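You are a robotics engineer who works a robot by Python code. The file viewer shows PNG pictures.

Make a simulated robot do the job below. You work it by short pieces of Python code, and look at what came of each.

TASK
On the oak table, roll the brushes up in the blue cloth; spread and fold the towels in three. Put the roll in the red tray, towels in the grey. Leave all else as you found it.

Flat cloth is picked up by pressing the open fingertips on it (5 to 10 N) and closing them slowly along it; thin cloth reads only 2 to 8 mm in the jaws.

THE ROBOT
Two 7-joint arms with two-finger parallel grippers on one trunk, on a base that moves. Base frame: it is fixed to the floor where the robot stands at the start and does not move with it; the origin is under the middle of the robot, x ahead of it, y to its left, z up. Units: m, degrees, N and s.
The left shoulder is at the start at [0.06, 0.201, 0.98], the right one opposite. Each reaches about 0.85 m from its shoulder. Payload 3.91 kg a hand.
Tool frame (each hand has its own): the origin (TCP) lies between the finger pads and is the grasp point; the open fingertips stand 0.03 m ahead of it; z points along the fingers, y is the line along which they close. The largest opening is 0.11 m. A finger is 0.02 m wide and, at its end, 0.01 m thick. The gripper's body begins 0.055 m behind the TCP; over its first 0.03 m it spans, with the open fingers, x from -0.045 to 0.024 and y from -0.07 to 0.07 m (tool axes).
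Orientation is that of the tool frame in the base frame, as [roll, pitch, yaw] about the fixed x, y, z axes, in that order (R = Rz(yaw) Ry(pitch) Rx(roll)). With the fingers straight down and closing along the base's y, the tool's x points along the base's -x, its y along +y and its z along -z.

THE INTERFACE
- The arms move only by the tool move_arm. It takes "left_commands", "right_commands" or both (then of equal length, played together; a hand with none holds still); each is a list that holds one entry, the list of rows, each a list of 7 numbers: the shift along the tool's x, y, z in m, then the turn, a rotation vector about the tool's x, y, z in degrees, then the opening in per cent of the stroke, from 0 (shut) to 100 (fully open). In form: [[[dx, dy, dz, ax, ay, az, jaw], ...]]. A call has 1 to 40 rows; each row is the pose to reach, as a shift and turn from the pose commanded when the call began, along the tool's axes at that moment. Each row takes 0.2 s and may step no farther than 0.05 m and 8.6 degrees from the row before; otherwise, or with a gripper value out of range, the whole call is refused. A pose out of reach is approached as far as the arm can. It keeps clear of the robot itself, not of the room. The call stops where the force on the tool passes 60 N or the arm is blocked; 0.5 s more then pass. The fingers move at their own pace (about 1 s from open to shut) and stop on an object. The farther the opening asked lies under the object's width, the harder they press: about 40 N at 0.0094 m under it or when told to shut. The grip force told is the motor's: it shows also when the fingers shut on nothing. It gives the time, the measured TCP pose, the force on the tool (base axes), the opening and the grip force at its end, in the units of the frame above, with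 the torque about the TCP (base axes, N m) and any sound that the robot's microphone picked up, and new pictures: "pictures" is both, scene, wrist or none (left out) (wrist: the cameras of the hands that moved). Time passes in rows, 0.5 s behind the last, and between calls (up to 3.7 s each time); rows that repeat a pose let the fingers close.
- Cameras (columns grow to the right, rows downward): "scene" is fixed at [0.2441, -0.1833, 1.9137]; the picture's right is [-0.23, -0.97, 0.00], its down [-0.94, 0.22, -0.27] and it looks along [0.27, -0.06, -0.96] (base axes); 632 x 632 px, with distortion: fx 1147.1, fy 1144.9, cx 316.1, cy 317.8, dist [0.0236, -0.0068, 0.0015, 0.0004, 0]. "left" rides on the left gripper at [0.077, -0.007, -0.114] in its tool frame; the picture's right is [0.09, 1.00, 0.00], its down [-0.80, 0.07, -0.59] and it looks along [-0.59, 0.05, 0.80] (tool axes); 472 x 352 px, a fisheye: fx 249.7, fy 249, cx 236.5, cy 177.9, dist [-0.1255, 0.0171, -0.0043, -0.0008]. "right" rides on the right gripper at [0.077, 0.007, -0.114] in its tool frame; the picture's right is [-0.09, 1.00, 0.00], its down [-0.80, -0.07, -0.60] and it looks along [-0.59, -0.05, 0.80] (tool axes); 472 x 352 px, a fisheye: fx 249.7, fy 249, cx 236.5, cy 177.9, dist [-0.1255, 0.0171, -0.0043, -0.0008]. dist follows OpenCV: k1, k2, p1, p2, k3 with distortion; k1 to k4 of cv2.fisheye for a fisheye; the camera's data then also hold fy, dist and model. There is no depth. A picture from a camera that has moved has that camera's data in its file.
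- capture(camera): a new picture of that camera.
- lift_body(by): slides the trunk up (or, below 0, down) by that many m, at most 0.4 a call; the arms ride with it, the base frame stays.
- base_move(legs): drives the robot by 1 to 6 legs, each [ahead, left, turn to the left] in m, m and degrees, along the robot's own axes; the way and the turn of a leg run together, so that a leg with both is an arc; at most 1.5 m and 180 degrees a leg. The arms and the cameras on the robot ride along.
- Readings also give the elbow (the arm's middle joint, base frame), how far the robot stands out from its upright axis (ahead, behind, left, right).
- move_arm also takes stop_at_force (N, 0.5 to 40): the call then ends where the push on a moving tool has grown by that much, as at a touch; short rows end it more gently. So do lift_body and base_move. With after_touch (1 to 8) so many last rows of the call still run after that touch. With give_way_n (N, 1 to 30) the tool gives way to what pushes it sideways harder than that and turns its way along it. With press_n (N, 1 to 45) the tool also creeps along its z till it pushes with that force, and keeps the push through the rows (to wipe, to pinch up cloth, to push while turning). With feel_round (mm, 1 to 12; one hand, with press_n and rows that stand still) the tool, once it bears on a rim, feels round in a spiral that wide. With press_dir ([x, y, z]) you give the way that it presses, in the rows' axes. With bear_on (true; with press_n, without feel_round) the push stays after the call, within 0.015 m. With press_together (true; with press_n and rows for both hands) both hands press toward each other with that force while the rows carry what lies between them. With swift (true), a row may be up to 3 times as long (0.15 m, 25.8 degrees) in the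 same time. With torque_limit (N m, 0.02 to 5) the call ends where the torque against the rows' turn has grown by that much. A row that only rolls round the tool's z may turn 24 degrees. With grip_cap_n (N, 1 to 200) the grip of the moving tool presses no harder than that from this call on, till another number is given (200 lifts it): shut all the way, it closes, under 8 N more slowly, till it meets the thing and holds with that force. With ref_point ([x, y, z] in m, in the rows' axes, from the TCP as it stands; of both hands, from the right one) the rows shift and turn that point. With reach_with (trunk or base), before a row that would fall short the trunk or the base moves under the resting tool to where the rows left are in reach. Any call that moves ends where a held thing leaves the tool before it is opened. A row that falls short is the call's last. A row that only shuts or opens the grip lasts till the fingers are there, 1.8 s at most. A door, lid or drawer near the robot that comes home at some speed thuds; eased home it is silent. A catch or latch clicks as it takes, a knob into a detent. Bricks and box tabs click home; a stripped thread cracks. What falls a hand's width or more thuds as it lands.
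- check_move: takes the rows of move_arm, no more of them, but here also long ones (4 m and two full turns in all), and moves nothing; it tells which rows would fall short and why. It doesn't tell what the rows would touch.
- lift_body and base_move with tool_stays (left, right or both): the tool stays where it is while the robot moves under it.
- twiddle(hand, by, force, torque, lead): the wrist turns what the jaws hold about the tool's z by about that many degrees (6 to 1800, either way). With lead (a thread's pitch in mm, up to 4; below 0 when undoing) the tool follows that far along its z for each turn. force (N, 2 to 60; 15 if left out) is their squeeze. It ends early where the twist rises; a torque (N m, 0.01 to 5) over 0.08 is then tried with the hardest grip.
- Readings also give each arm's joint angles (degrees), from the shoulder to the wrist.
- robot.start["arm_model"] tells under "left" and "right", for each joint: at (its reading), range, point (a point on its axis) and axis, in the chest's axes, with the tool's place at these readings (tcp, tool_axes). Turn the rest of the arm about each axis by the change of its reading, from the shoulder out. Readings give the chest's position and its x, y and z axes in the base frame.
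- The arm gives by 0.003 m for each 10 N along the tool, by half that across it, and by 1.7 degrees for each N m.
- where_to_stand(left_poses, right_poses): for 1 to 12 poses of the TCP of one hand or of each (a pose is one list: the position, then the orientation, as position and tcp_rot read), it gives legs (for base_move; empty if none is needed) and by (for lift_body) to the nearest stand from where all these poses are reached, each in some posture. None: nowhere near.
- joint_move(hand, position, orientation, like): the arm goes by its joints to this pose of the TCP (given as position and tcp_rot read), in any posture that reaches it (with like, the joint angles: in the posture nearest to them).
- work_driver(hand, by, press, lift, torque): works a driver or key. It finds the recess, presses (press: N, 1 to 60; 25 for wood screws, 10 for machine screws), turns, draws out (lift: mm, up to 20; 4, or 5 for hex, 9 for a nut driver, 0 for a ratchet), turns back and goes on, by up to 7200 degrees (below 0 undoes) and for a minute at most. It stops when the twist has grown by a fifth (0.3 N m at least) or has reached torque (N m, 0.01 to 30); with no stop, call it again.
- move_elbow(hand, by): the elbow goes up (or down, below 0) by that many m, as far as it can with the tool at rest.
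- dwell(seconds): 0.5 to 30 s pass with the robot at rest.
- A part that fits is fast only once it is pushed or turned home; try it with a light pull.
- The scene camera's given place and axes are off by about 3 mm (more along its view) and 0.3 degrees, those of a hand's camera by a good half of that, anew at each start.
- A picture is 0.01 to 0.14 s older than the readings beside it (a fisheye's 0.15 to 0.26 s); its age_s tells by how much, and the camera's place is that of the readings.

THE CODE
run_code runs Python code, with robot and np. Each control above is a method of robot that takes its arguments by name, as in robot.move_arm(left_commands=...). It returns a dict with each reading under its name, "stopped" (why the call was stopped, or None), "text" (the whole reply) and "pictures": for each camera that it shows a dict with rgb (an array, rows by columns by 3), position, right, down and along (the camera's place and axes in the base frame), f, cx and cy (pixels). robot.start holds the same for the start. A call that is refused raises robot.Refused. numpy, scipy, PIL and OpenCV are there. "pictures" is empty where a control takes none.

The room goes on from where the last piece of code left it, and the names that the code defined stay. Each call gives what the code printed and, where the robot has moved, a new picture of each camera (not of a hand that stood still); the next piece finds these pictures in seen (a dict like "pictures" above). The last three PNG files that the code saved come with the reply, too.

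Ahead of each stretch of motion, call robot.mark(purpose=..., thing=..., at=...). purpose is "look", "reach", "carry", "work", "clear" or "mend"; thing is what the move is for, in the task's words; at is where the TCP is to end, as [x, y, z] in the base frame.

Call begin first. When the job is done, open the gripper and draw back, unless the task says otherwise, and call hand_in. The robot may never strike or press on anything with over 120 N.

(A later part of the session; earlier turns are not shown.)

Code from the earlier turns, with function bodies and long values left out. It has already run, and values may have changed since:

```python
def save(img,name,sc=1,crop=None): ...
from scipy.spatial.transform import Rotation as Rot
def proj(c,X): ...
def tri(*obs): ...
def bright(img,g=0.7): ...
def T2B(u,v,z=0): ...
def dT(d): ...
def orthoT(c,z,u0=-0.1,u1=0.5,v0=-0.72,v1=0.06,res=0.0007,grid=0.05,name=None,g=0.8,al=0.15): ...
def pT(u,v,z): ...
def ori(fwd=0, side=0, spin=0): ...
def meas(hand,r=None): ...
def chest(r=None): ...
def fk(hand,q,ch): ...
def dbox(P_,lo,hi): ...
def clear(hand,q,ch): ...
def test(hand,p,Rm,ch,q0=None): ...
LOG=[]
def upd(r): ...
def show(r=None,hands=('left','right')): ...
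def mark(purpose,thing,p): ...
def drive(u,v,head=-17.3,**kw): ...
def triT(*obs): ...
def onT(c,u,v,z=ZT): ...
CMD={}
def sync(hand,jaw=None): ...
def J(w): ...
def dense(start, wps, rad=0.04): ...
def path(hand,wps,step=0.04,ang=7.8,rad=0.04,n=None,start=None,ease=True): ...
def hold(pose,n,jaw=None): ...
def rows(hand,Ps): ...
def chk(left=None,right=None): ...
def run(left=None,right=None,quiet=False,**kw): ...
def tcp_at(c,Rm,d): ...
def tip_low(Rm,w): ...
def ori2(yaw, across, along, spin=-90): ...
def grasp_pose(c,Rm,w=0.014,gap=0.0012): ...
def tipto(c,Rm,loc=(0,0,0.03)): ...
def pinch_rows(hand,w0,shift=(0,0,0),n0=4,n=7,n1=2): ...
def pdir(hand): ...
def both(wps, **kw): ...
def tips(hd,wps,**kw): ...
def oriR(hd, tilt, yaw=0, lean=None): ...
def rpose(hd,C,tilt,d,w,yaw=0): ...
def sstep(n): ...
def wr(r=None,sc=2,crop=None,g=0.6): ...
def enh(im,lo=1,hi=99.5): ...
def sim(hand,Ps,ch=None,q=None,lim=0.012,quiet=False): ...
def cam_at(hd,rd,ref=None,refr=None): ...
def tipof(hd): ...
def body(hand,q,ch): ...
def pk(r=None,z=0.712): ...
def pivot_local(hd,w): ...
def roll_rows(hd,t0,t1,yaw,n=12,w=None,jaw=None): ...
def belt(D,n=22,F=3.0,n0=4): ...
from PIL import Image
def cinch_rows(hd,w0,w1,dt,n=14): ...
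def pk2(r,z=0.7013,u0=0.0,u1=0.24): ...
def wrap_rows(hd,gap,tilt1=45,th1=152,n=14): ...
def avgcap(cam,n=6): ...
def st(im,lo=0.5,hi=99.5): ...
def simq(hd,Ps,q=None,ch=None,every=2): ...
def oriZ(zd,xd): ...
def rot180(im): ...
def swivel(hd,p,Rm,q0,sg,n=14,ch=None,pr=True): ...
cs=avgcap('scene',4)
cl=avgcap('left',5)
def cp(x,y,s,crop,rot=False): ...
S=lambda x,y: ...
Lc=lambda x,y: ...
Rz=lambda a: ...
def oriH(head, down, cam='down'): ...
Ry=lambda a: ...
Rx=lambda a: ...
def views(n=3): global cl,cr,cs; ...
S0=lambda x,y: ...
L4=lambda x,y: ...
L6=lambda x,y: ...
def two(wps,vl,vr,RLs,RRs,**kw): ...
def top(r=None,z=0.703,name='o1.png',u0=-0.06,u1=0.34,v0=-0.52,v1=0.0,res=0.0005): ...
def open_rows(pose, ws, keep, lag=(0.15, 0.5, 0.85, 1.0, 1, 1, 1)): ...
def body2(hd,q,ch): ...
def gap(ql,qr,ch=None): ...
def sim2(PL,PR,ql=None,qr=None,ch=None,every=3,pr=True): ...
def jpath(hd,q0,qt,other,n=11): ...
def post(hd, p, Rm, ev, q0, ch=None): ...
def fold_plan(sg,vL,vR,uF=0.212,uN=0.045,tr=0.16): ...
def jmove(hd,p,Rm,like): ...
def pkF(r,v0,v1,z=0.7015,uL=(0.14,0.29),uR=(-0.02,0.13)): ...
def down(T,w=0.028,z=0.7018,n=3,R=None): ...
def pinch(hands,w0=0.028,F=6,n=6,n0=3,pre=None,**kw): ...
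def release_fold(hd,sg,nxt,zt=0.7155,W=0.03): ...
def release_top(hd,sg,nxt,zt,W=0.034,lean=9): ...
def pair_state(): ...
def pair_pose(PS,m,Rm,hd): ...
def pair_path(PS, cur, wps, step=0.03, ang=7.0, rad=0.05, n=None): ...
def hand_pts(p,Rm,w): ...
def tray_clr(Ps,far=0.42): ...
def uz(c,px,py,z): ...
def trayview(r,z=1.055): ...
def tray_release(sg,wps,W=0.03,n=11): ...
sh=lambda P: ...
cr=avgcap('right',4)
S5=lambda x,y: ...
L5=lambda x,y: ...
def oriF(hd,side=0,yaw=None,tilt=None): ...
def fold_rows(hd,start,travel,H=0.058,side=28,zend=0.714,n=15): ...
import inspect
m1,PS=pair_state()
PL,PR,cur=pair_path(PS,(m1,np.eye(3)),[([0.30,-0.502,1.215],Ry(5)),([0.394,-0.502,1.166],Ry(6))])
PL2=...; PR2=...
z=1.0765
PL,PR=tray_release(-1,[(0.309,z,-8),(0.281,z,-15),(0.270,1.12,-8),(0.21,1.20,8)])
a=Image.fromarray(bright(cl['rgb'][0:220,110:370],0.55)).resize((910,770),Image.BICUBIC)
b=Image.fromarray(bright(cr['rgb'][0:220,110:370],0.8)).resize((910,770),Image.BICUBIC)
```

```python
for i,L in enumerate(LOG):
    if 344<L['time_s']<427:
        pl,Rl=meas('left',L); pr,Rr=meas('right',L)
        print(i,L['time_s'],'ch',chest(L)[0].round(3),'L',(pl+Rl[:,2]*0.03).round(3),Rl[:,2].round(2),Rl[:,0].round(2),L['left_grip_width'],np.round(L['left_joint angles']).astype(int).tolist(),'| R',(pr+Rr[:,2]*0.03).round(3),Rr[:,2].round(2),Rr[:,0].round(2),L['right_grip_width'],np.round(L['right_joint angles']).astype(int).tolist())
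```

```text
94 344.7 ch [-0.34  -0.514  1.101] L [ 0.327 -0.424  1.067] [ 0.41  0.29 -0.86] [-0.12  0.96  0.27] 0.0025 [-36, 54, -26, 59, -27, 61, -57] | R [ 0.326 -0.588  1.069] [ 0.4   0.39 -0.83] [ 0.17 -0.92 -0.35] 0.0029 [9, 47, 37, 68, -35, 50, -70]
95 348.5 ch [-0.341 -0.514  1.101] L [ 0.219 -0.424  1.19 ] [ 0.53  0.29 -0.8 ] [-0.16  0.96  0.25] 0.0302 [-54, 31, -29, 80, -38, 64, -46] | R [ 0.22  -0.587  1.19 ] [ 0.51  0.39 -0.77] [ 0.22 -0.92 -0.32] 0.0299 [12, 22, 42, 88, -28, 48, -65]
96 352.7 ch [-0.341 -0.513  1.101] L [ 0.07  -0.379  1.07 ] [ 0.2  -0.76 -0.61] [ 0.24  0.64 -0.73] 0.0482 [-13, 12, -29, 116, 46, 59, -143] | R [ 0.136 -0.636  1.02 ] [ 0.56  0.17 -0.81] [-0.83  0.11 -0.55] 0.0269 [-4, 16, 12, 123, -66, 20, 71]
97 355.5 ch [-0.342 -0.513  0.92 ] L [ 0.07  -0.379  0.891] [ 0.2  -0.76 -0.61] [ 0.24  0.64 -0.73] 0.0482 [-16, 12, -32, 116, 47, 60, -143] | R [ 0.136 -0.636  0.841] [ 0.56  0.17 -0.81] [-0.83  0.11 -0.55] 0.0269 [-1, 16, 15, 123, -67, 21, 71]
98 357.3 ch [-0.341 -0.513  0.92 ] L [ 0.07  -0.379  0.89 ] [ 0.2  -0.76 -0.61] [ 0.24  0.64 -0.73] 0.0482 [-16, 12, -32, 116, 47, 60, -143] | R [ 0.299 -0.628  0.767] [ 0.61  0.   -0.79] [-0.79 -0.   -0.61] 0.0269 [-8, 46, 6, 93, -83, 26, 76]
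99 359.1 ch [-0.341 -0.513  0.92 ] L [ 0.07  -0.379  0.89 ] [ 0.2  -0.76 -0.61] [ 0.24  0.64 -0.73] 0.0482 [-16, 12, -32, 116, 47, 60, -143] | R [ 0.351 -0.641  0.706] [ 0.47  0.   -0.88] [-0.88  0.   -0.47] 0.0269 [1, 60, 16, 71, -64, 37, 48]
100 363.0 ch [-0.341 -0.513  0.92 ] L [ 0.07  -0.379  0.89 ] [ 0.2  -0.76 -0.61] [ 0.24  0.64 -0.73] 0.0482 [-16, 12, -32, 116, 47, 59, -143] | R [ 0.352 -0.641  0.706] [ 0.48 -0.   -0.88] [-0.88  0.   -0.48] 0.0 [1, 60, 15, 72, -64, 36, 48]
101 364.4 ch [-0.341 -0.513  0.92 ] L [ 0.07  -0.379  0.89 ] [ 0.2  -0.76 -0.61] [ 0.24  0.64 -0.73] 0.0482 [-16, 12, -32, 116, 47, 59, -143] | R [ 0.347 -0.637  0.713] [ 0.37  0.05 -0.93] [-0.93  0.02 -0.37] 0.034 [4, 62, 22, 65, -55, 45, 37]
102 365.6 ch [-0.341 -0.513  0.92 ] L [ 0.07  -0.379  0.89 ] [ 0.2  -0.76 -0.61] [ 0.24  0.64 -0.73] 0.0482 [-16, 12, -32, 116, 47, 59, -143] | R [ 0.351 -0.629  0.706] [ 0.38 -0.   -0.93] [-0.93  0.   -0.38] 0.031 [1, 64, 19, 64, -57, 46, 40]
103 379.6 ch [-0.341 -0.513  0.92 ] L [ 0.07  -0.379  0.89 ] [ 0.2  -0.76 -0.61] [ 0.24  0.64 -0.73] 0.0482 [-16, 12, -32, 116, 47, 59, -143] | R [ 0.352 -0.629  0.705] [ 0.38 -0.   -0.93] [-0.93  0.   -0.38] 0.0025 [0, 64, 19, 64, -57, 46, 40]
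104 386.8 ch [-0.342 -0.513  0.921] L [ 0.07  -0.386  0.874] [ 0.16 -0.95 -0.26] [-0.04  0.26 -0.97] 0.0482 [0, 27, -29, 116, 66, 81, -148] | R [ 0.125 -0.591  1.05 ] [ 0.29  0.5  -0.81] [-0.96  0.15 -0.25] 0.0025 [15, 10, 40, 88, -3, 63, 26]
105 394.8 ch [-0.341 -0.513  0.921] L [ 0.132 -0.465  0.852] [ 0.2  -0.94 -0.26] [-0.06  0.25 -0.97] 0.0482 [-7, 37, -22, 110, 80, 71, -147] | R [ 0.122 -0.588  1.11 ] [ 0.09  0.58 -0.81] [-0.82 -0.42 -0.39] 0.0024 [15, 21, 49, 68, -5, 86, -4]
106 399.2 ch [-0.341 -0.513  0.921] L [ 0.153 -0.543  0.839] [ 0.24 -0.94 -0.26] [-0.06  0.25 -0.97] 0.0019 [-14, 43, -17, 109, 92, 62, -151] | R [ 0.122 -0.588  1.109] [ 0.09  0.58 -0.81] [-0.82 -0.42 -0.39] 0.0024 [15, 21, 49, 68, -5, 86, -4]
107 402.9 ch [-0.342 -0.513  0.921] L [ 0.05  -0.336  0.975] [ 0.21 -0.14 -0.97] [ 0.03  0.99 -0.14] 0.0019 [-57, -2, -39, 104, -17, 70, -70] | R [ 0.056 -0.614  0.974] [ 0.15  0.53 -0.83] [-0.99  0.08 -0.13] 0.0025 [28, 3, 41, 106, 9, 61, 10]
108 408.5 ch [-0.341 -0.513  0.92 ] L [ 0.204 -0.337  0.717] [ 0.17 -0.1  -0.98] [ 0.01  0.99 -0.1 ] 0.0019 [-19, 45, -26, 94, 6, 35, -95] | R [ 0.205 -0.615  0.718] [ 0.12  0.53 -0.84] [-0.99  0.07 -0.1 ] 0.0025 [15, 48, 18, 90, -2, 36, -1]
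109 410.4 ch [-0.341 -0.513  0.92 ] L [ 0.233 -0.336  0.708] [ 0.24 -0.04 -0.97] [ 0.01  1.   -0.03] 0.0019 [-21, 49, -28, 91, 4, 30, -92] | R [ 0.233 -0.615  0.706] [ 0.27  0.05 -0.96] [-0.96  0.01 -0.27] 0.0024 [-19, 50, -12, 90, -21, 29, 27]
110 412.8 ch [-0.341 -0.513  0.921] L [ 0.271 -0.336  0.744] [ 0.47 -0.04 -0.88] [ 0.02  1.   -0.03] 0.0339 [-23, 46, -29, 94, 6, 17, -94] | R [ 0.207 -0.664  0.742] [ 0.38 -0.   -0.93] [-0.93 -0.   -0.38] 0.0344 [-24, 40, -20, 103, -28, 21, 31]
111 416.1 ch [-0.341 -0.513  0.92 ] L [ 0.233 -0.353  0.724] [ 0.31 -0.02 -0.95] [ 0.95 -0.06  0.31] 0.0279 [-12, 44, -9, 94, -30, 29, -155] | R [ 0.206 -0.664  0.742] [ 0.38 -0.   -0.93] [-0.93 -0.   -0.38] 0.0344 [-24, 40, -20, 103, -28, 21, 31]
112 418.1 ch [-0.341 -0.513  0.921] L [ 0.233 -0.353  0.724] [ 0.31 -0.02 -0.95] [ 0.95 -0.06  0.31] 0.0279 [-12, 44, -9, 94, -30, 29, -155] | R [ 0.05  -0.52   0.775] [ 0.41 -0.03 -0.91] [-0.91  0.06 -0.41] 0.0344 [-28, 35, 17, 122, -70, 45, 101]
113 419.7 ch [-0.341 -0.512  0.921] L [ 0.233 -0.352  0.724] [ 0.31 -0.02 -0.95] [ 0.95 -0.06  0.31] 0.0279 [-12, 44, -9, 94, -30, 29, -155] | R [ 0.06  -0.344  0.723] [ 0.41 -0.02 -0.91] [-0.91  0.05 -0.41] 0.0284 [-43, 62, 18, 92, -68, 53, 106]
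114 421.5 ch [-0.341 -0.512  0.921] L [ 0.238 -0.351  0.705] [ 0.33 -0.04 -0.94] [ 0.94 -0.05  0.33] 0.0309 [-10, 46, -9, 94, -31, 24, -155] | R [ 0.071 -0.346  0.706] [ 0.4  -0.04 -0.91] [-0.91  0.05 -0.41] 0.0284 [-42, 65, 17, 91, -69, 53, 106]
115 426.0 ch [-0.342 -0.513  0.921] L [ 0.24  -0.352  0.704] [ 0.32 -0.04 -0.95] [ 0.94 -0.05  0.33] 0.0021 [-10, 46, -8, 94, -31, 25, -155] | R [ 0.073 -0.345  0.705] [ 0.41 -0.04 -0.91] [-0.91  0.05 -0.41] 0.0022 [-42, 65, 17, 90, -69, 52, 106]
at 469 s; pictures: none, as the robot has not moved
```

```python
RLw=oriH(-80,15); RRh=ori(34,12,0)
from scipy.spatial.transform import Slerp
def mid(Ra,Rb,t): return Slerp([0,1],Rot.from_matrix([Ra,Rb]))(t).as_matrix()
PL=tips('left',[([0.10,-0.40,1.17],mid(CMD['left'][1],RLw,0.4),J(0.04)),([0.07,-0.375,1.054],RLw,J(0.05))],ang=8.2)
PR=tips('right',[([0.135,-0.60,1.15],mid(CMD['right'][1],RRh,0.4),J(0.032)),([0.136,-0.57,1.02],RRh,J(0.032))],n=len(PL),ang=8.2)
print(len(PL),len(PR)); ql,qr=sim2(PL,PR); chk(PL,PR)
ch2=(chest()[0]-[0,0,0.18],)+tuple(chest()[1:])
print(clear('left',ql,ch2),clear('right',qr,ch2))
```

```text
14 14
0 L [-56, 27, -30, 84, -38, 64, -47] (0.172, 0.43, 0.231) R [-8, 14, 14, 92, -10, 42, -72] (0.168, 0.432, 0.23) gap 0.09 err 0.0
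3 L [-52, 9, -27, 99, -24, 55, -53] (0.203, 0.43, 0.292) R [-13, 8, 8, 106, -16, 34, -43] (0.164, 0.432, 0.274) gap 0.113 err 0.0
6 L [-42, 0, -31, 111, 7, 46, -80] (0.162, 0.43, 0.322) R [-20, 7, 3, 115, -29, 27, -5] (0.139, 0.432, 0.296) gap 0.139 err 0.0002
9 L [-26, 9, -40, 116, 50, 57, -125] (0.104, 0.398, 0.323) R [-30, 14, -6, 119, -45, 22, 36] (0.107, 0.416, 0.306) gap 0.143 err 0.0001
12 L [-7, 28, -38, 115, 67, 83, -149] (0.091, 0.298, 0.323) R [-40, 22, -17, 120, -54, 17, 70] (0.089, 0.367, 0.322) gap 0.141 err 0.0
13 L [-5, 30, -38, 115, 68, 86, -150] (0.091, 0.287, 0.323) R [-41, 23, -18, 120, -54, 16, 73] (0.09, 0.361, 0.324) gap 0.141 err 0.0002
 => min gap 0.09 min clr [0.089 0.287 0.23 ] err 0.0002
 sim left 14 rows; min clr shelf/table/wall [0.09  0.287 0.231] at [11 13  0] err 0.0002 q [-5, 30, -38, 115, 68, 86, -150]
 sim right 14 rows; min clr shelf/table/wall [0.089 0.361 0.23 ] at [12 13  0] err 0.0002 q [-41, 23, -18, 120, -54, 16, 73]
 check: every row is in reach
(0.121, 0.107, 0.323) (0.117, 0.181, 0.324)
at 469 s; pictures: scene
```

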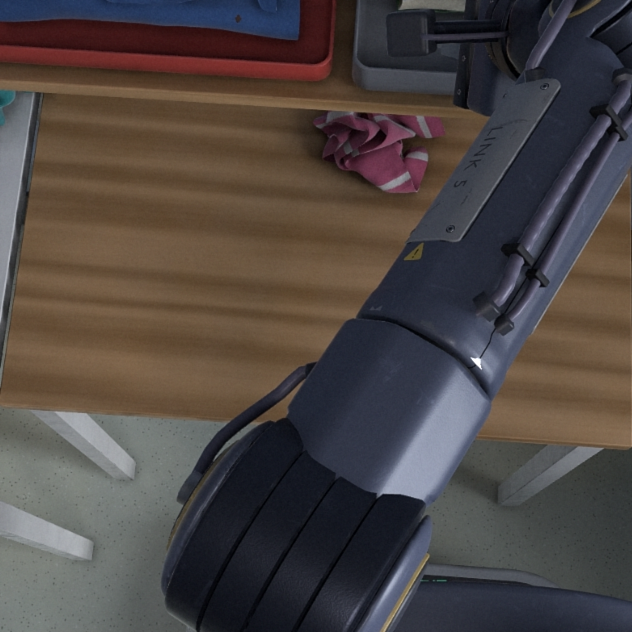

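```python
mark('reach','pink towel',[0.34,-0.45,0.733])
r=run(left=PL,right=PR,pictures='none')
r=upd(robot.lift_body(by=-0.18)); sync('left'); sync('right'); show(r)
views(4)
orthoT(cs,0.705,u0=0.2,u1=0.46,v0=-0.52,v1=-0.26,res=0.0003,name='o1.png',g=0.7,al=0.1,grid=0.02)
orthoT(cr,0.705,u0=0.2,u1=0.46,v0=-0.52,v1=-0.26,res=0.0003,name='o2.png',g=0.7,al=0.1,grid=0.02)
```

```text
t 473.2 stopped: None chest [-0.341 -0.513  1.101]
  left p [ 0.0646 -0.3473  1.0608] z [ 0.17 -0.95 -0.26] y [ 0.98  0.18 -0.  ] F [ 0.8 -0.4  0.6] w 0.0499 gf 0.0 q [-5, 30, -38, 115, 68, 86, -150] clr (0.094, 0.286, 0.326)
  right p [ 0.119  -0.5735  1.0443] z [ 0.56  0.17 -0.81] y [0.   0.98 0.21] F [0.4 1.3 0.2] w 0.0305 gf 0.0 q [-41, 23, -18, 120, -56, 16, 74] clr (0.092, 0.362, 0.326)
  > left joints allow a turn about the tool's z of: [20.0, -330.0]
  > right joints allow a turn about the tool's z of: [210.0, -260.0]
t 475.8 stopped: None chest [-0.341 -0.513  0.92 ]
  left p [ 0.0646 -0.3477  0.8822] z [ 0.17 -0.95 -0.26] y [ 0.98  0.18 -0.  ] F [ 0.8 -0.4  0.6] w 0.0499 gf 0.0 q [-6, 30, -39, 115, 68, 86, -150] clr (0.123, 0.107, 0.326)
  right p [ 0.1188 -0.574   0.8648] z [ 0.56  0.17 -0.81] y [0.   0.98 0.21] F [0.3 1.3 0. ] w 0.0305 gf 0.0 q [-43, 23, -20, 120, -53, 16, 72] clr (0.118, 0.183, 0.326)
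at 476 s; pictures: scene, right, left, o1.png, o2.png
```

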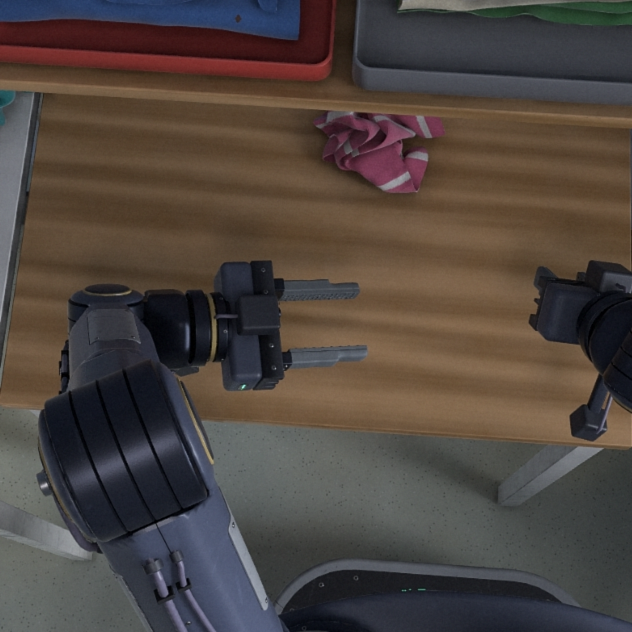

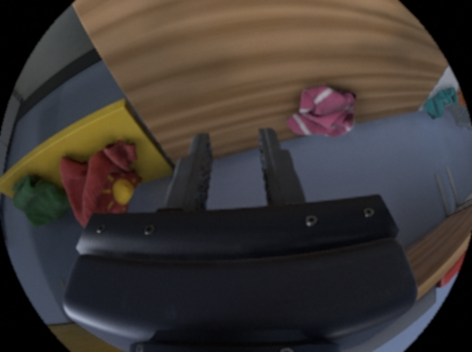

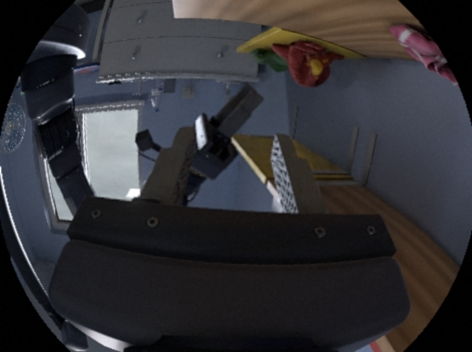

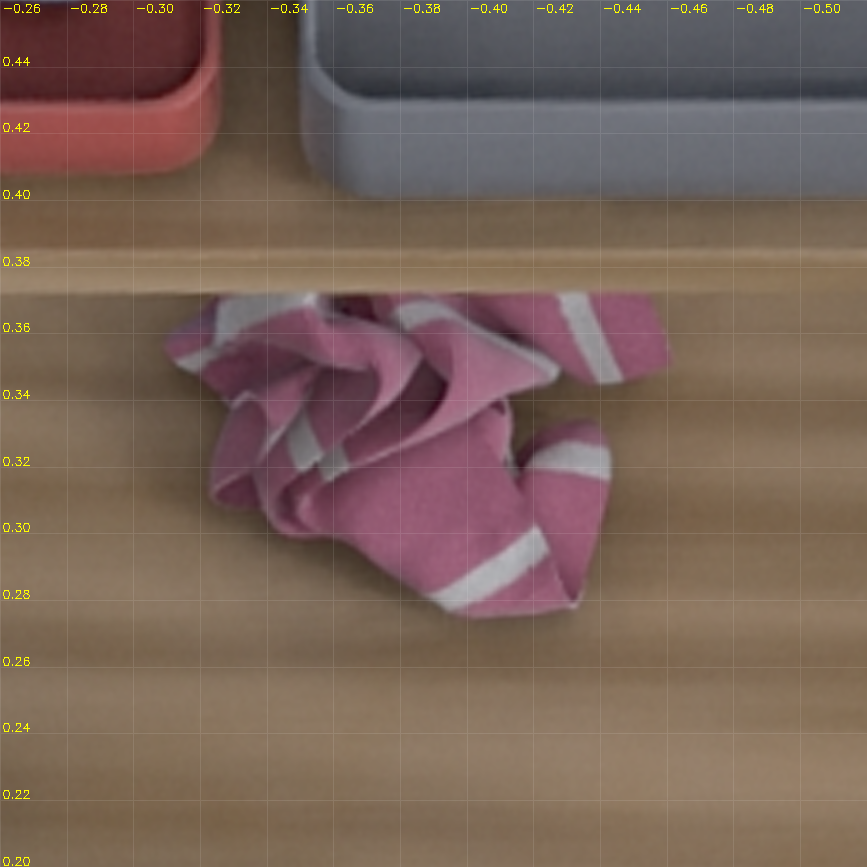

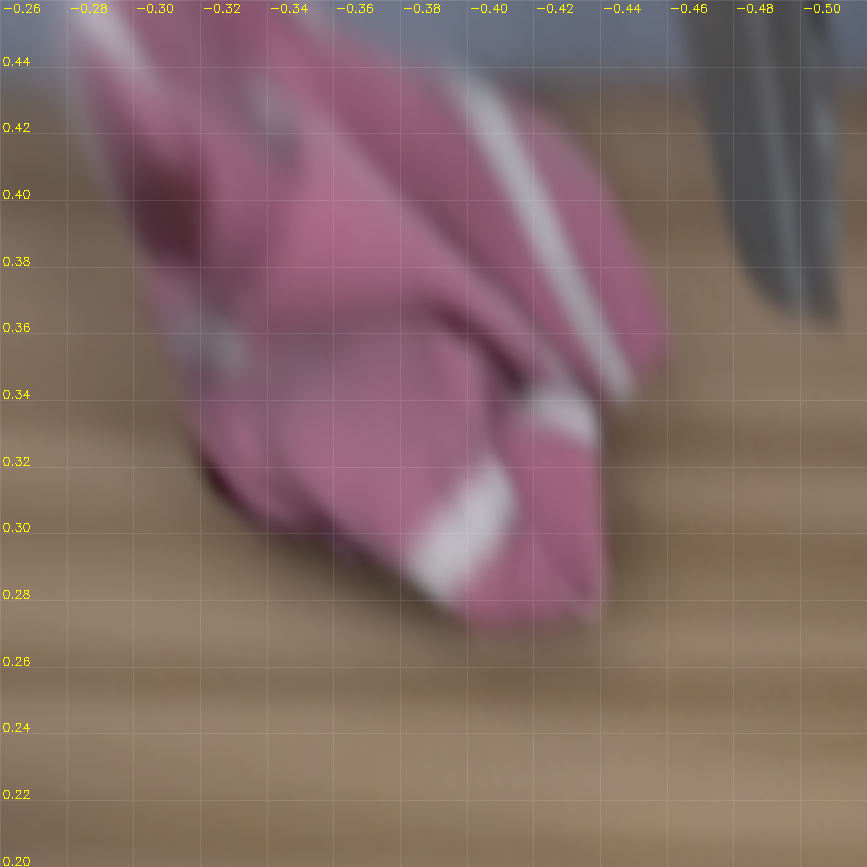

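```python
Rh=Rz(8)@ori(36,0,0)
PR=tips('right',[([0.23,-0.50,0.795],mid(CMD['right'][1],Rh,0.6),J(0.032)),([0.318,-0.458,0.768],Rh,J(0.032))])
simq('right',PR); sim2([CMD['left']],PR,pr=False); chk(right=PR)
```

```text
0 [ 0.135 -0.562  0.857] [-42, 27, -20, 117, -53, 15, 72] 0.0 elb [-0.17 -0.72  1.24] (0.112, 0.175, 0.308)
2 [ 0.196 -0.517  0.828] [-40, 41, -16, 102, -53, 17, 69] 0.0 elb [-0.11 -0.67  1.21] (0.082, 0.151, 0.244)
4 [ 0.262 -0.479  0.804] [-34, 54, -10, 85, -51, 24, 61] 0.0 elb [-0.06 -0.64  1.16] (0.03, 0.131, 0.175)
6 [ 0.301 -0.46   0.792] [-31, 61, -6, 73, -49, 29, 55] 0.0 elb [-0.03 -0.63  1.13] (0.017, 0.118, 0.136)
 => min gap 0.094 min clr [0.017 0.107 0.136] err 0.0
 sim right 7 rows; min clr shelf/table/wall [0.017 0.118 0.136] at [6 6 6] err 0.0 q [-31, 61, -6, 73, -49, 29, 55]
 check: every row is in reach
at 476 s; pictures: scene
```

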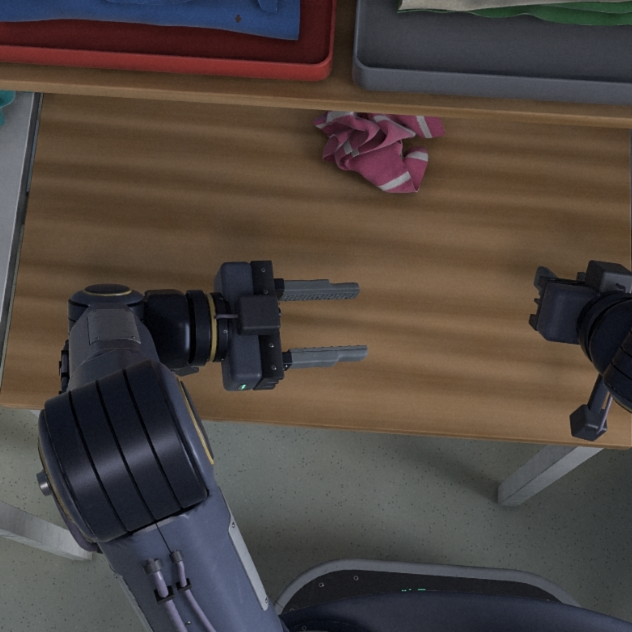

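```python
for i in range(98,104): print(i,clear('right',LOG[i]['right_joint angles'],chest(LOG[i])),fk('right',np.array(LOG[i]['right_joint angles']),chest(LOG[i]))[2][3].round(2))
q0=np.array([-31,61,-6,73,-49,29,55.])
for tip,t,yw in [([0.305,-0.46,0.765],38,8),([0.36,-0.445,0.706],22,10),([0.36,-0.445,0.706],26,10),([0.36,-0.445,0.706],22,20),([0.36,-0.445,0.72],26,15)]:
    Rm=Rz(yw)@ori(t,0,0)
    out=[]
    for ev in (-0.55,-0.62,-0.70,-0.78):
        q,e=post('right',tipto(tip,Rm),Rm,ev,q0); out.append((ev,clear('right',q,chest())[0],round(e,3)))
    print(tip,t,yw,out)
```

```text
98 (0.032, 0.114, 0.169) [-0.04 -0.76  1.15]
99 (0.028, 0.071, 0.1) [ 0.01 -0.78  1.08]
100 (0.029, 0.07, 0.101) [ 0.01 -0.78  1.08]
101 (0.012, 0.085, 0.093) [ 0.01 -0.79  1.06]
102 (0.015, 0.077, 0.09) [ 0.02 -0.77  1.06]
103 (0.016, 0.075, 0.09) [ 0.02 -0.77  1.06]
[0.305, -0.46, 0.765] 38 8 [(-0.55, 0.04, 0.0), (-0.62, 0.031, 0.0), (-0.7, 0.03, 0.0), (-0.78, 0.031, 0.0)]
[0.36, -0.445, 0.706] 22 10 [(-0.55, 0.025, 0.0), (-0.62, 0.022, 0.0), (-0.7, 0.051, 0.0), (-0.78, 0.051, 0.0)]
[0.36, -0.445, 0.706] 26 10 [(-0.55, 0.031, 0.0), (-0.62, 0.027, 0.0), (-0.7, 0.052, 0.0), (-0.78, 0.058, 0.0)]
[0.36, -0.445, 0.706] 22 20 [(-0.55, 0.024, 0.0), (-0.62, 0.02, 0.0), (-0.7, 0.052, 0.0), (-0.78, 0.052, 0.0)]
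[0.36, -0.445, 0.72] 26 15 [(-0.55, 0.02, 0.0), (-0.62, 0.016, 0.0), (-0.7, 0.033, 0.0), (-0.78, 0.045, 0.0)]
at 476 s; pictures: none, as the robot has not moved
```

```python
Rh=Rz(8)@ori(38,0,0)
PR=tips('right',[([0.22,-0.505,0.793],mid(CMD['right'][1],Rh,0.6),J(0.032)),([0.305,-0.458,0.765],Rh,J(0.032))])
chk(right=PR)
mark('reach','pink towel corner',[0.35,-0.447,0.733])
r=run(right=PR,pictures='none')
views(4)
orthoT(cr,0.704,u0=0.26,u1=0.46,v0=-0.52,v1=-0.32,res=0.00022,name='o1.png',g=0.7,al=0.1,grid=0.02)
Image.fromarray(bright(rot180(cr['rgb'])[110:330,80:320],0.7)).resize((1080,990),Image.BICUBIC).save('o2.png') if False else Image.fromarray(bright(cr['rgb'][::-1,::-1][130:350,60:320],0.7)).resize((1170,990),Image.BICUBIC).save('o2.png')
```

```text
sim right 7 rows; min clr shelf/table/wall [0.031 0.11  0.152] at [6 6 6] err 0.0 q [-34, 59, -11, 78, -53, 24, 62]
 check: every row is in reach
t 478.2 stopped: None chest [-0.341 -0.512  0.92 ]
  right p [ 0.2875 -0.4616  0.7893] z [ 0.61  0.08 -0.79] y [-0.14  0.99 -0.  ] F [ 0.4  1.3 -0.1] w 0.0305 gf 0.1 q [-34, 59, -11, 78, -54, 24, 62] clr (0.03, 0.112, 0.153)
  > right joints allow a turn about the tool's z of: [190.0, -240.0]
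at 478 s; pictures: scene, right, o1.png, o2.png
```

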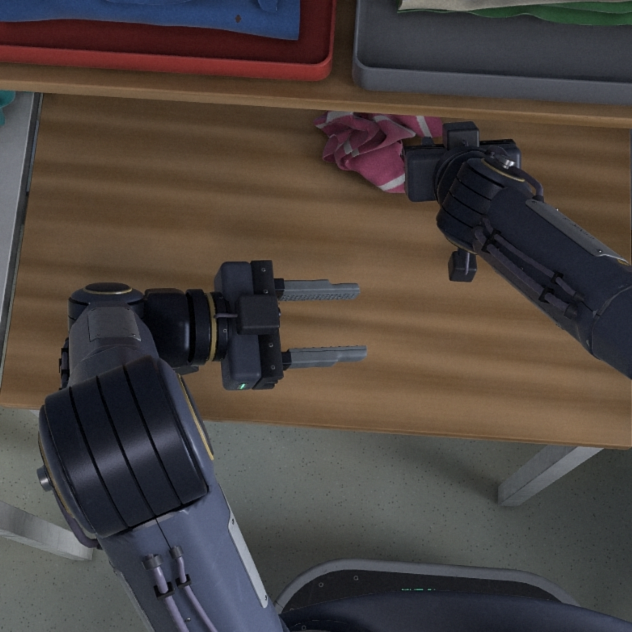

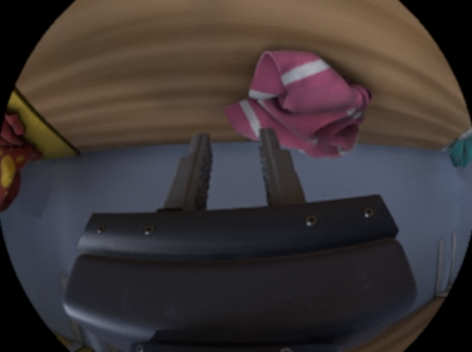

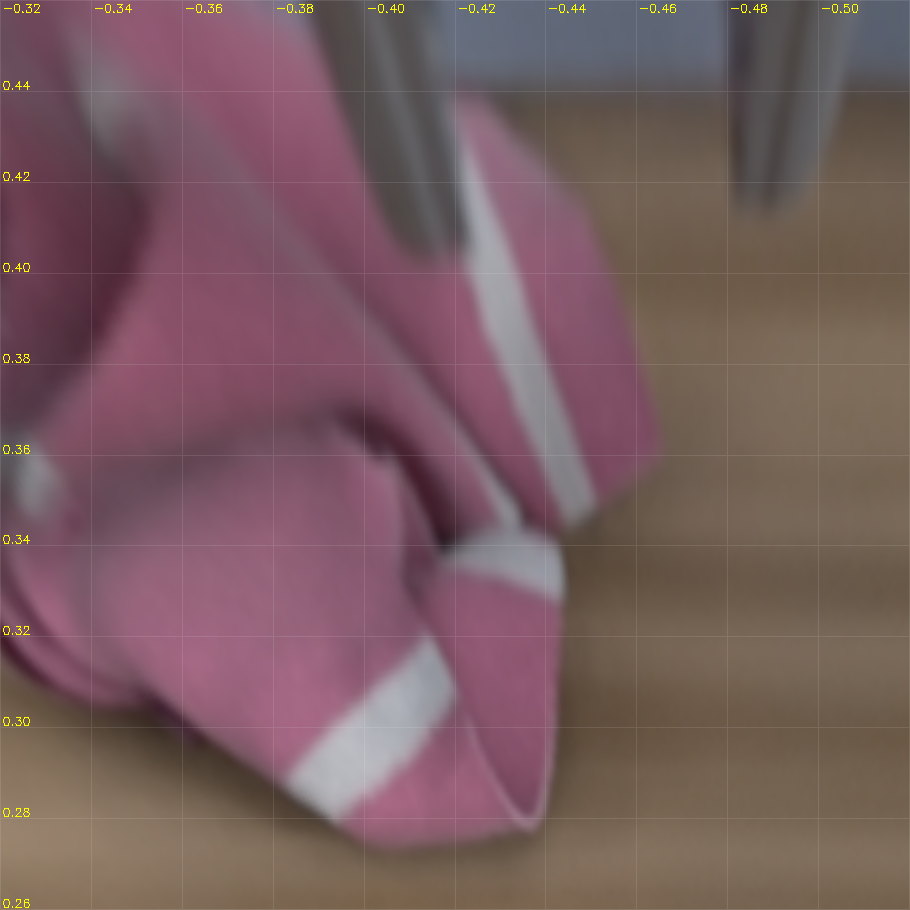

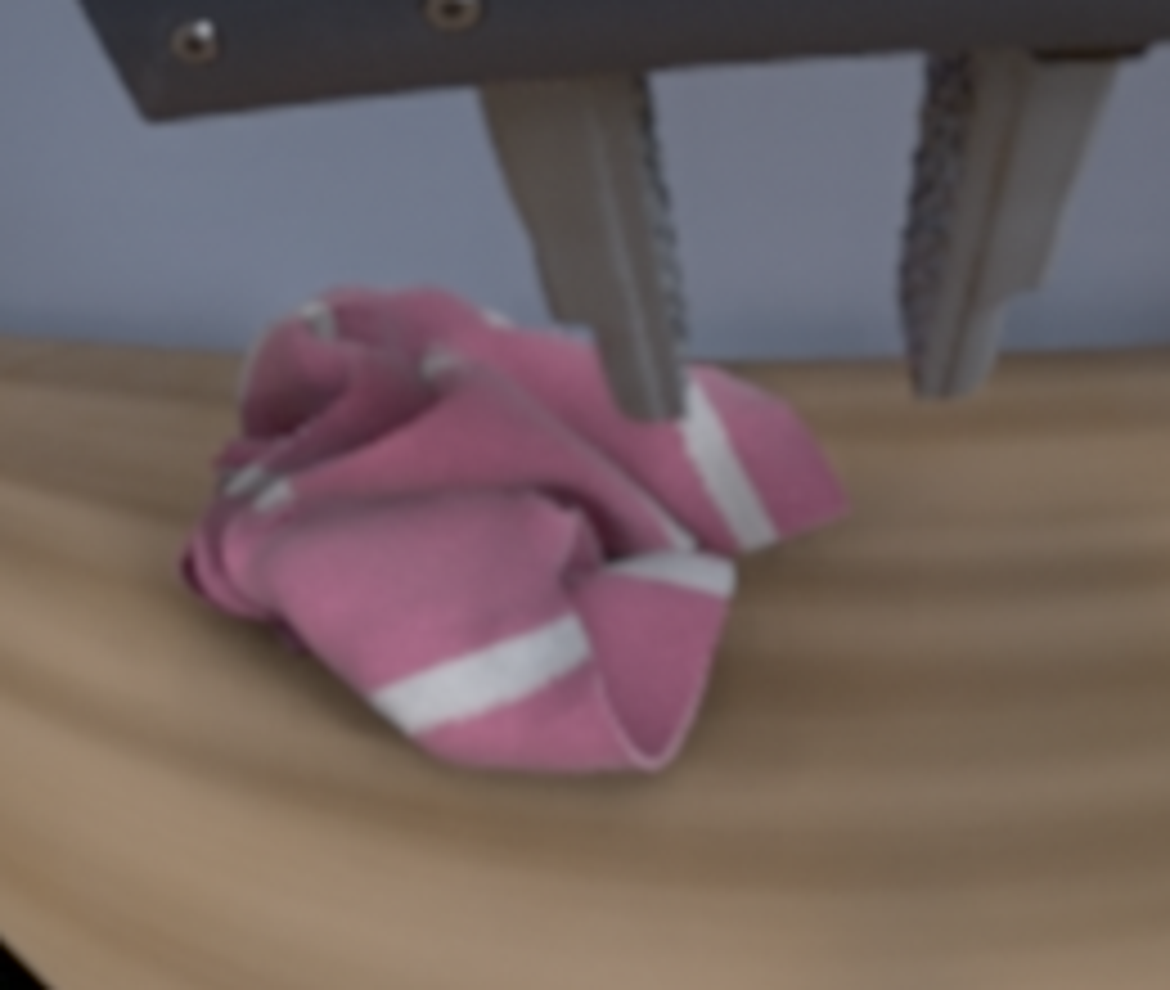

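```python
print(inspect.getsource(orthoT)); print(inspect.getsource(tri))
import types
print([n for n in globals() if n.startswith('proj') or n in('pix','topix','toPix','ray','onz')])
Image.fromarray(bright(cs['rgb'][100:200,380:480])).resize((1000,1000),Image.BICUBIC).save('o1.png')
```

```text
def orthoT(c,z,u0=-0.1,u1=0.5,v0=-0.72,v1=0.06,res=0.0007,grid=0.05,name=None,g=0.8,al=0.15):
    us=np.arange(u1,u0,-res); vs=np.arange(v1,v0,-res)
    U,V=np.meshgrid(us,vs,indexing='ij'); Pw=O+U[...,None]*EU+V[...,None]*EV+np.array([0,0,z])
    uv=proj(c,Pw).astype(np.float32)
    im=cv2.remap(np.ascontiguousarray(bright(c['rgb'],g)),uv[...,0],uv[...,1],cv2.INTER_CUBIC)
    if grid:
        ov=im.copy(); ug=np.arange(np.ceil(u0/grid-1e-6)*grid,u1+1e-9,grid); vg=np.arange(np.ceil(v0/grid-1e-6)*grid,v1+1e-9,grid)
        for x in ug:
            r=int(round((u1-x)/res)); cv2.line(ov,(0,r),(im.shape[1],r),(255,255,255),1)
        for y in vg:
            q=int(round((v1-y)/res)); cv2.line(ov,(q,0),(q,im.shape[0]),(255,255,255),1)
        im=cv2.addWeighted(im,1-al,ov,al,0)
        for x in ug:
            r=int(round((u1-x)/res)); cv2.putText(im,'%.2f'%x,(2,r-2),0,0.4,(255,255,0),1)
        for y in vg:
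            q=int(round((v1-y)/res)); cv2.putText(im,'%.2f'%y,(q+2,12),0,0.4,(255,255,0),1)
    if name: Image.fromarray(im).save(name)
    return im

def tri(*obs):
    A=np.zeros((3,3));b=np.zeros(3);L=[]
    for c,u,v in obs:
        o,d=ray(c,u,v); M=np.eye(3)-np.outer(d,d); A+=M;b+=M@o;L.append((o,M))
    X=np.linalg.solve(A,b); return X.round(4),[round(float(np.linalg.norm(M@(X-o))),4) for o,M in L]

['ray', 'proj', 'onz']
at 478 s; pictures: o1.png
```

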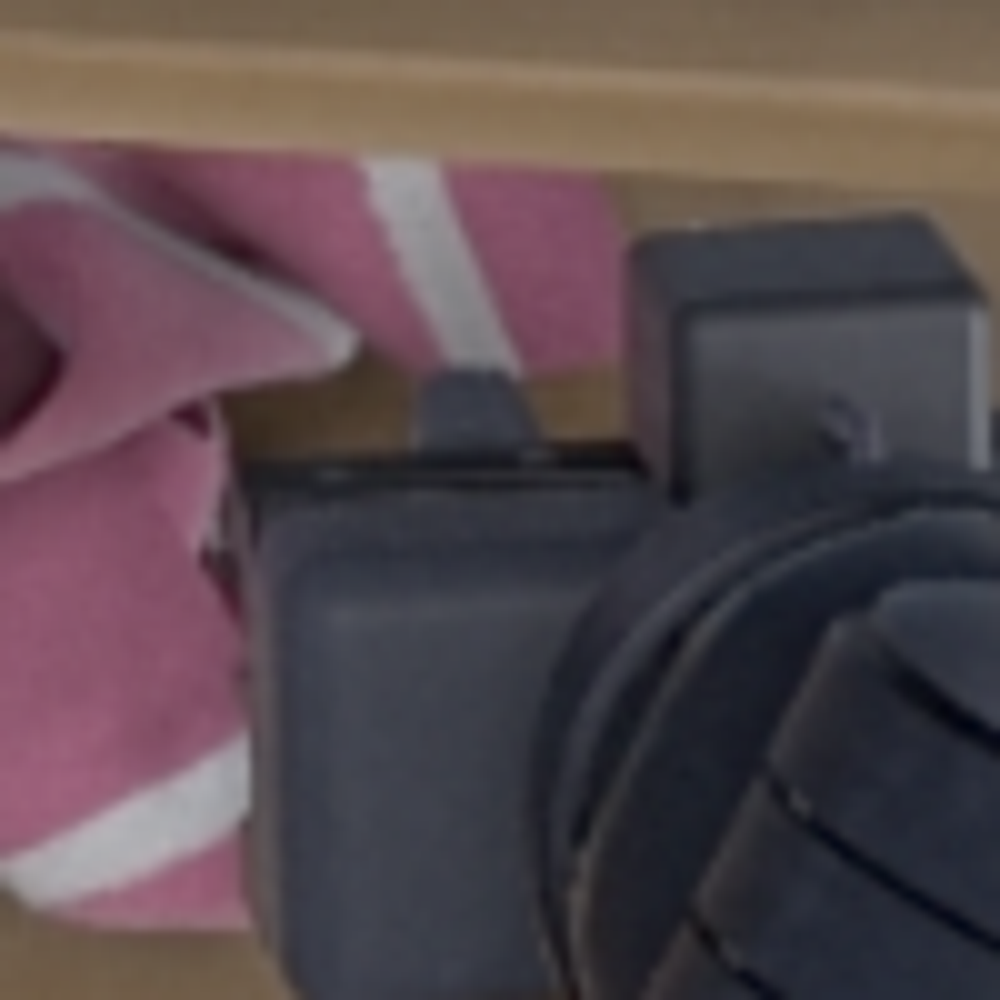

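```python
def px(c,u,v,z): return [float(x) for x in proj(c,T2B(u,v,z)[None])[0]]
for nm,a,b in [('corner',(0.3505,-0.4615),(0.3597,-0.4662)),('stripe end R',(0.345,-0.4465),(0.3495,-0.451)),('stripe end L',(0.345,-0.4385),(0.3435,-0.4435)),('fold tip',(0.348,-0.427),(0.345,-0.434)),('loop tip',(0.278,-0.4325),(0.2778,-0.437)),('stripe2',(0.3165,-0.443),(0.3285,-0.444))]:
    print(nm,triT((cs,*px(cs,*a,0.705)),(cr,*px(cr,*b,0.704))))
```

```text
corner (array([ 0.3485, -0.4638,  0.7104]), [0.0028, 0.0028])
stripe end R (array([ 0.3454, -0.4489,  0.7059]), [0.0026, 0.0026])
stripe end L (array([ 0.348 , -0.4407,  0.7001]), [0.002, 0.002])
fold tip (array([ 0.3525, -0.4299,  0.6978]), [0.0026, 0.0026])
loop tip (array([ 0.2817, -0.4343,  0.6986]), [0.0016, 0.0016])
stripe2 (array([ 0.3132, -0.4444,  0.7143]), [0.0022, 0.0022])
at 478 s; pictures: none, as the robot has not moved
```

```python
Rp=Rz(10)@ori(23,0,0); w0=0.034
pe=down({'right':(0.374,-0.4462)},w=w0,R={'right':Rp})['right'][-1]
te=pe[0]+Rp[:,2]*0.03; print(te)
PR=tips('right',[([0.360,-0.450,0.736],Rz(10)@ori(31,0,0),J(w0)),(te,Rp,J(w0))],rad=0.015,step=0.02)
simq('right',PR,every=1); sim2([CMD['left']],PR,pr=False); chk(right=PR)
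print([(np.round(p+Rm[:,2]*0.03,3).tolist()) for p,Rm,j in PR])
```

```text
[ 0.374      -0.4462      0.70570731]
0 [ 0.296 -0.46   0.785] [-32, 61, -8, 75, -52, 26, 59] 0.0 elb [-0.03 -0.63  1.13] (0.027, 0.109, 0.141)
1 [ 0.311 -0.458  0.778] [-28, 63, -4, 69, -50, 30, 52] 0.0 elb [-0.02 -0.63  1.11] (0.027, 0.106, 0.123)
2 [ 0.327 -0.456  0.77 ] [-25, 66, 0, 63, -48, 34, 46] 0.0 elb [-0.   -0.64  1.09] (0.021, 0.103, 0.105)
3 [ 0.341 -0.453  0.762] [-23, 70, 4, 56, -46, 39, 40] 0.0 elb [ 0.01 -0.64  1.07] (0.015, 0.097, 0.087)
4 [ 0.353 -0.451  0.749] [-21, 75, 7, 47, -43, 45, 34] 0.0 elb [ 0.02 -0.63  1.04] (0.017, 0.087, 0.071)
5 [ 0.36  -0.449  0.738] [-20, 79, 9, 39, -41, 51, 29] 0.0 elb [ 0.03 -0.63  1.02] (0.022, 0.078, 0.06)
6 [ 0.362 -0.448  0.733] [-20, 81, 10, 35, -40, 53, 28] 0.0 elb [ 0.03 -0.62  1.01] (0.025, 0.075, 0.056)
 => min gap 0.095 min clr [0.015 0.075 0.056] err 0.0
 sim right 7 rows; min clr shelf/table/wall [0.015 0.075 0.056] at [3 6 6] err 0.0 q [-20, 81, 10, 35, -40, 53, 28]
 check: every row is in reach
[[0.314, -0.458, 0.761], [0.328, -0.455, 0.753], [0.343, -0.453, 0.745], [0.357, -0.45, 0.736], [0.366, -0.448, 0.723], [0.372, -0.447, 0.71], [0.374, -0.446, 0.706]]
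at 478 s; pictures: scene
```

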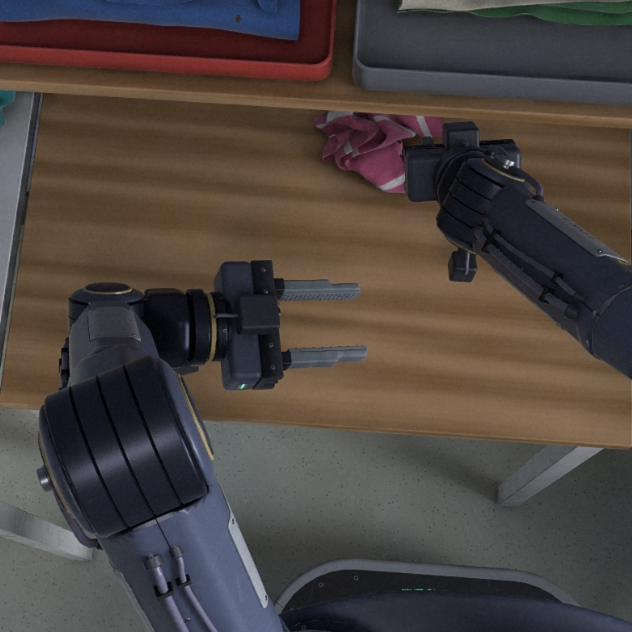

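```python
Rp=Rz(10)@ori(24,0,0); w0=0.034
pe=down({'right':(0.374,-0.4462)},w=w0,R={'right':Rp})['right'][-1]
te=pe[0]+Rp[:,2]*0.03
PR=tips('right',[([0.362,-0.450,0.734],Rz(10)@ori(34,0,0),J(w0)),(te,Rp,J(w0))],rad=0.015,step=0.02)
chk(right=PR)
r=run(right=PR,pictures='none')
views(4)
orthoT(cr,0.704,u0=0.30,u1=0.44,v0=-0.52,v1=-0.36,res=0.00018,name='o1.png',g=0.7,al=0.1,grid=0.02)
Image.fromarray(bright(cr['rgb'][::-1,::-1][150:330,140:320],0.7)).resize((990,990),Image.BICUBIC).save('o2.png')
```

```text
sim right 7 rows; min clr shelf/table/wall [0.021 0.074 0.057] at [4 6 6] err 0.0001 q [-20, 81, 10, 37, -41, 51, 29]
 check: every row is in reach
t 479.9 stopped: None chest [-0.341 -0.512  0.92 ]
  right p [ 0.362  -0.4482  0.7342] z [ 0.4   0.07 -0.91] y [-0.17  0.99  0.  ] F [0.1 1.2 2.4] w 0.0335 gf 0.3 q [-20, 80, 9, 38, -40, 51, 29] clr (0.024, 0.076, 0.059)
  > right joints allow a turn about the tool's z of: [150.0, -200.0]
at 480 s; pictures: scene, right, o1.png, o2.png
```

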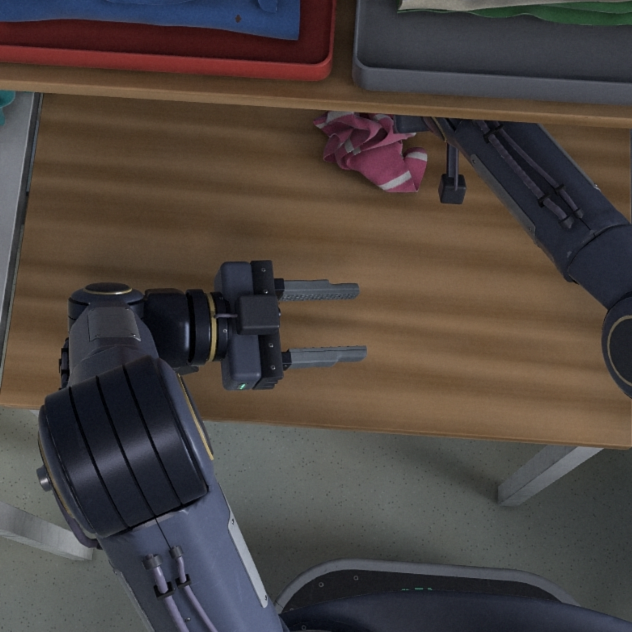

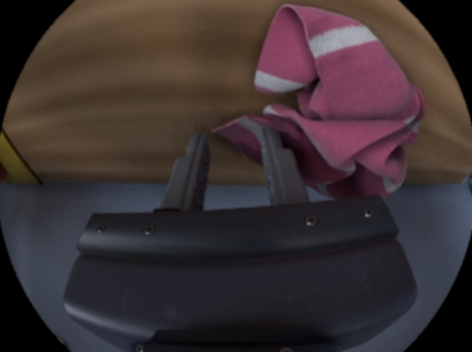

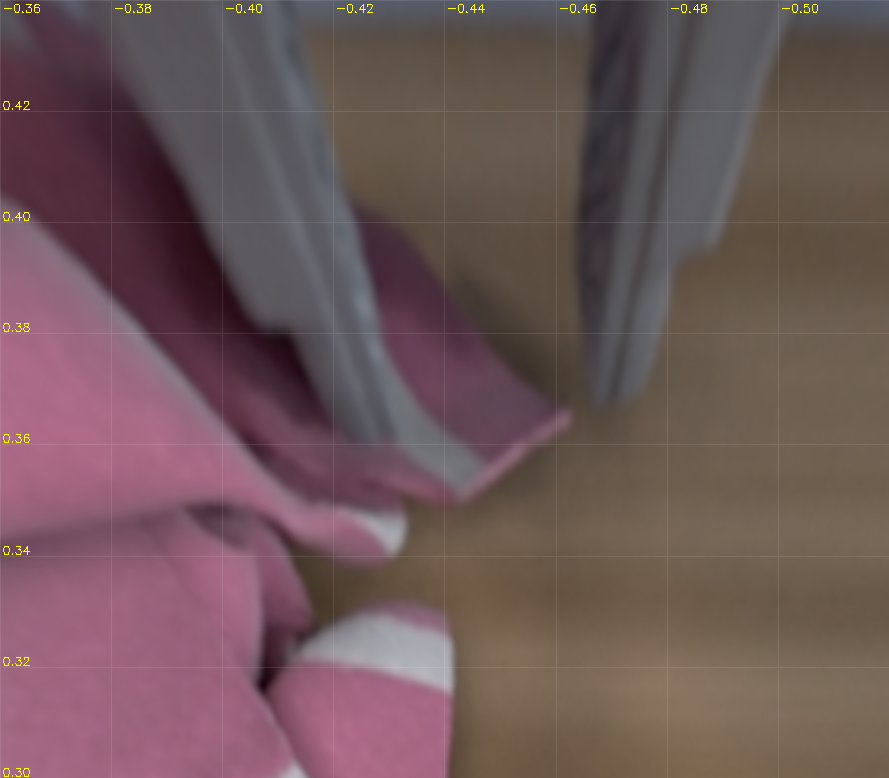

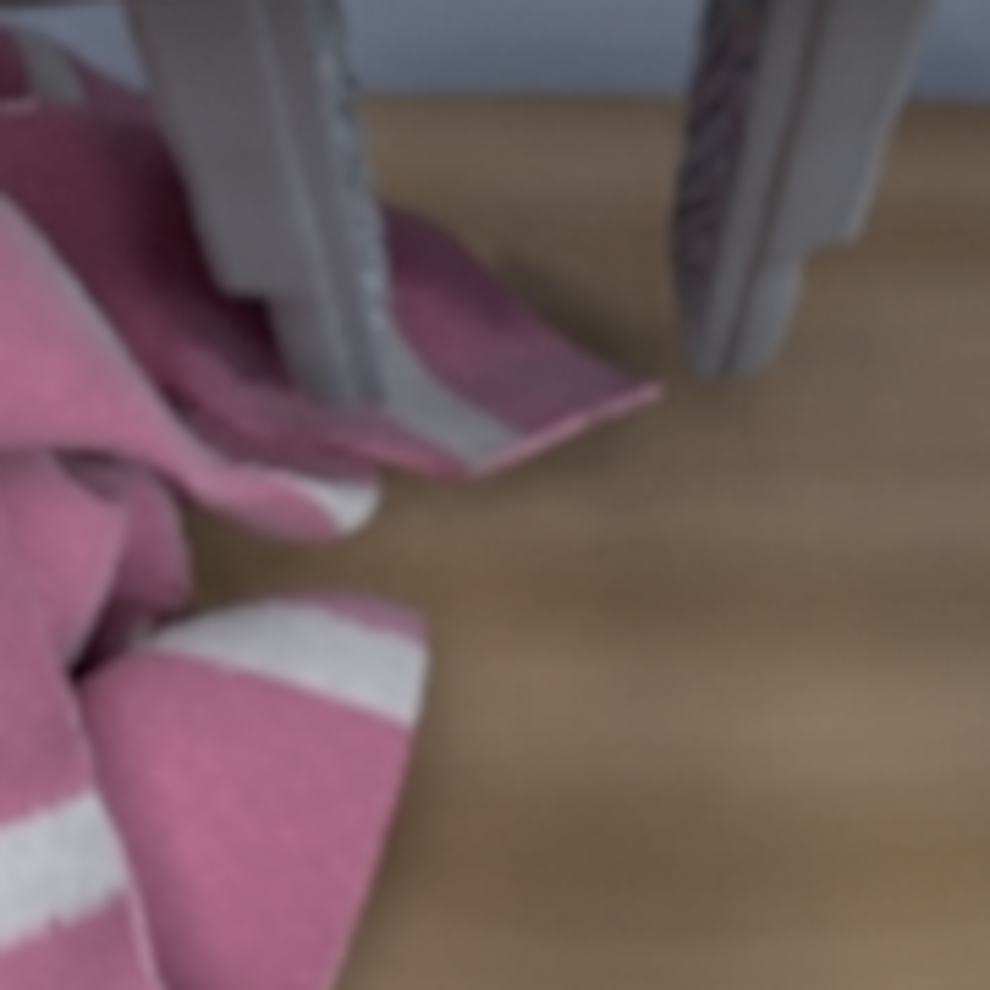

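```python
y=CMD['right'][1][:,1]
PR=pinch_rows('right',w0,shift=y*0.012,n0=2,n=7,n1=2)
mark('reach','pink towel: pinch the corner',PR[-1][0])
r=run(right=PR,press_n=6,press_dir=pdir('right'),grip_cap_n=30,pictures='none')
views(4)
Image.fromarray(bright(cr['rgb'][::-1,::-1][150:330,140:320],0.7)).resize((990,990),Image.BICUBIC).save('o2.png')
```

```text
t 482.3 stopped: None chest [-0.341 -0.512  0.92 ]
  right p [ 0.3607 -0.4371  0.734 ] z [ 0.4   0.08 -0.91] y [-0.17  0.99  0.01] F [ 0.2 -0.4  6.5] w 0.0019 gf 32.6 q [-21, 81, 9, 36, -40, 51, 30] clr (0.026, 0.075, 0.061)
  > right joints allow a turn about the tool's z of: [150.0, -200.0]
at 482 s; pictures: scene, right, o2.png
```

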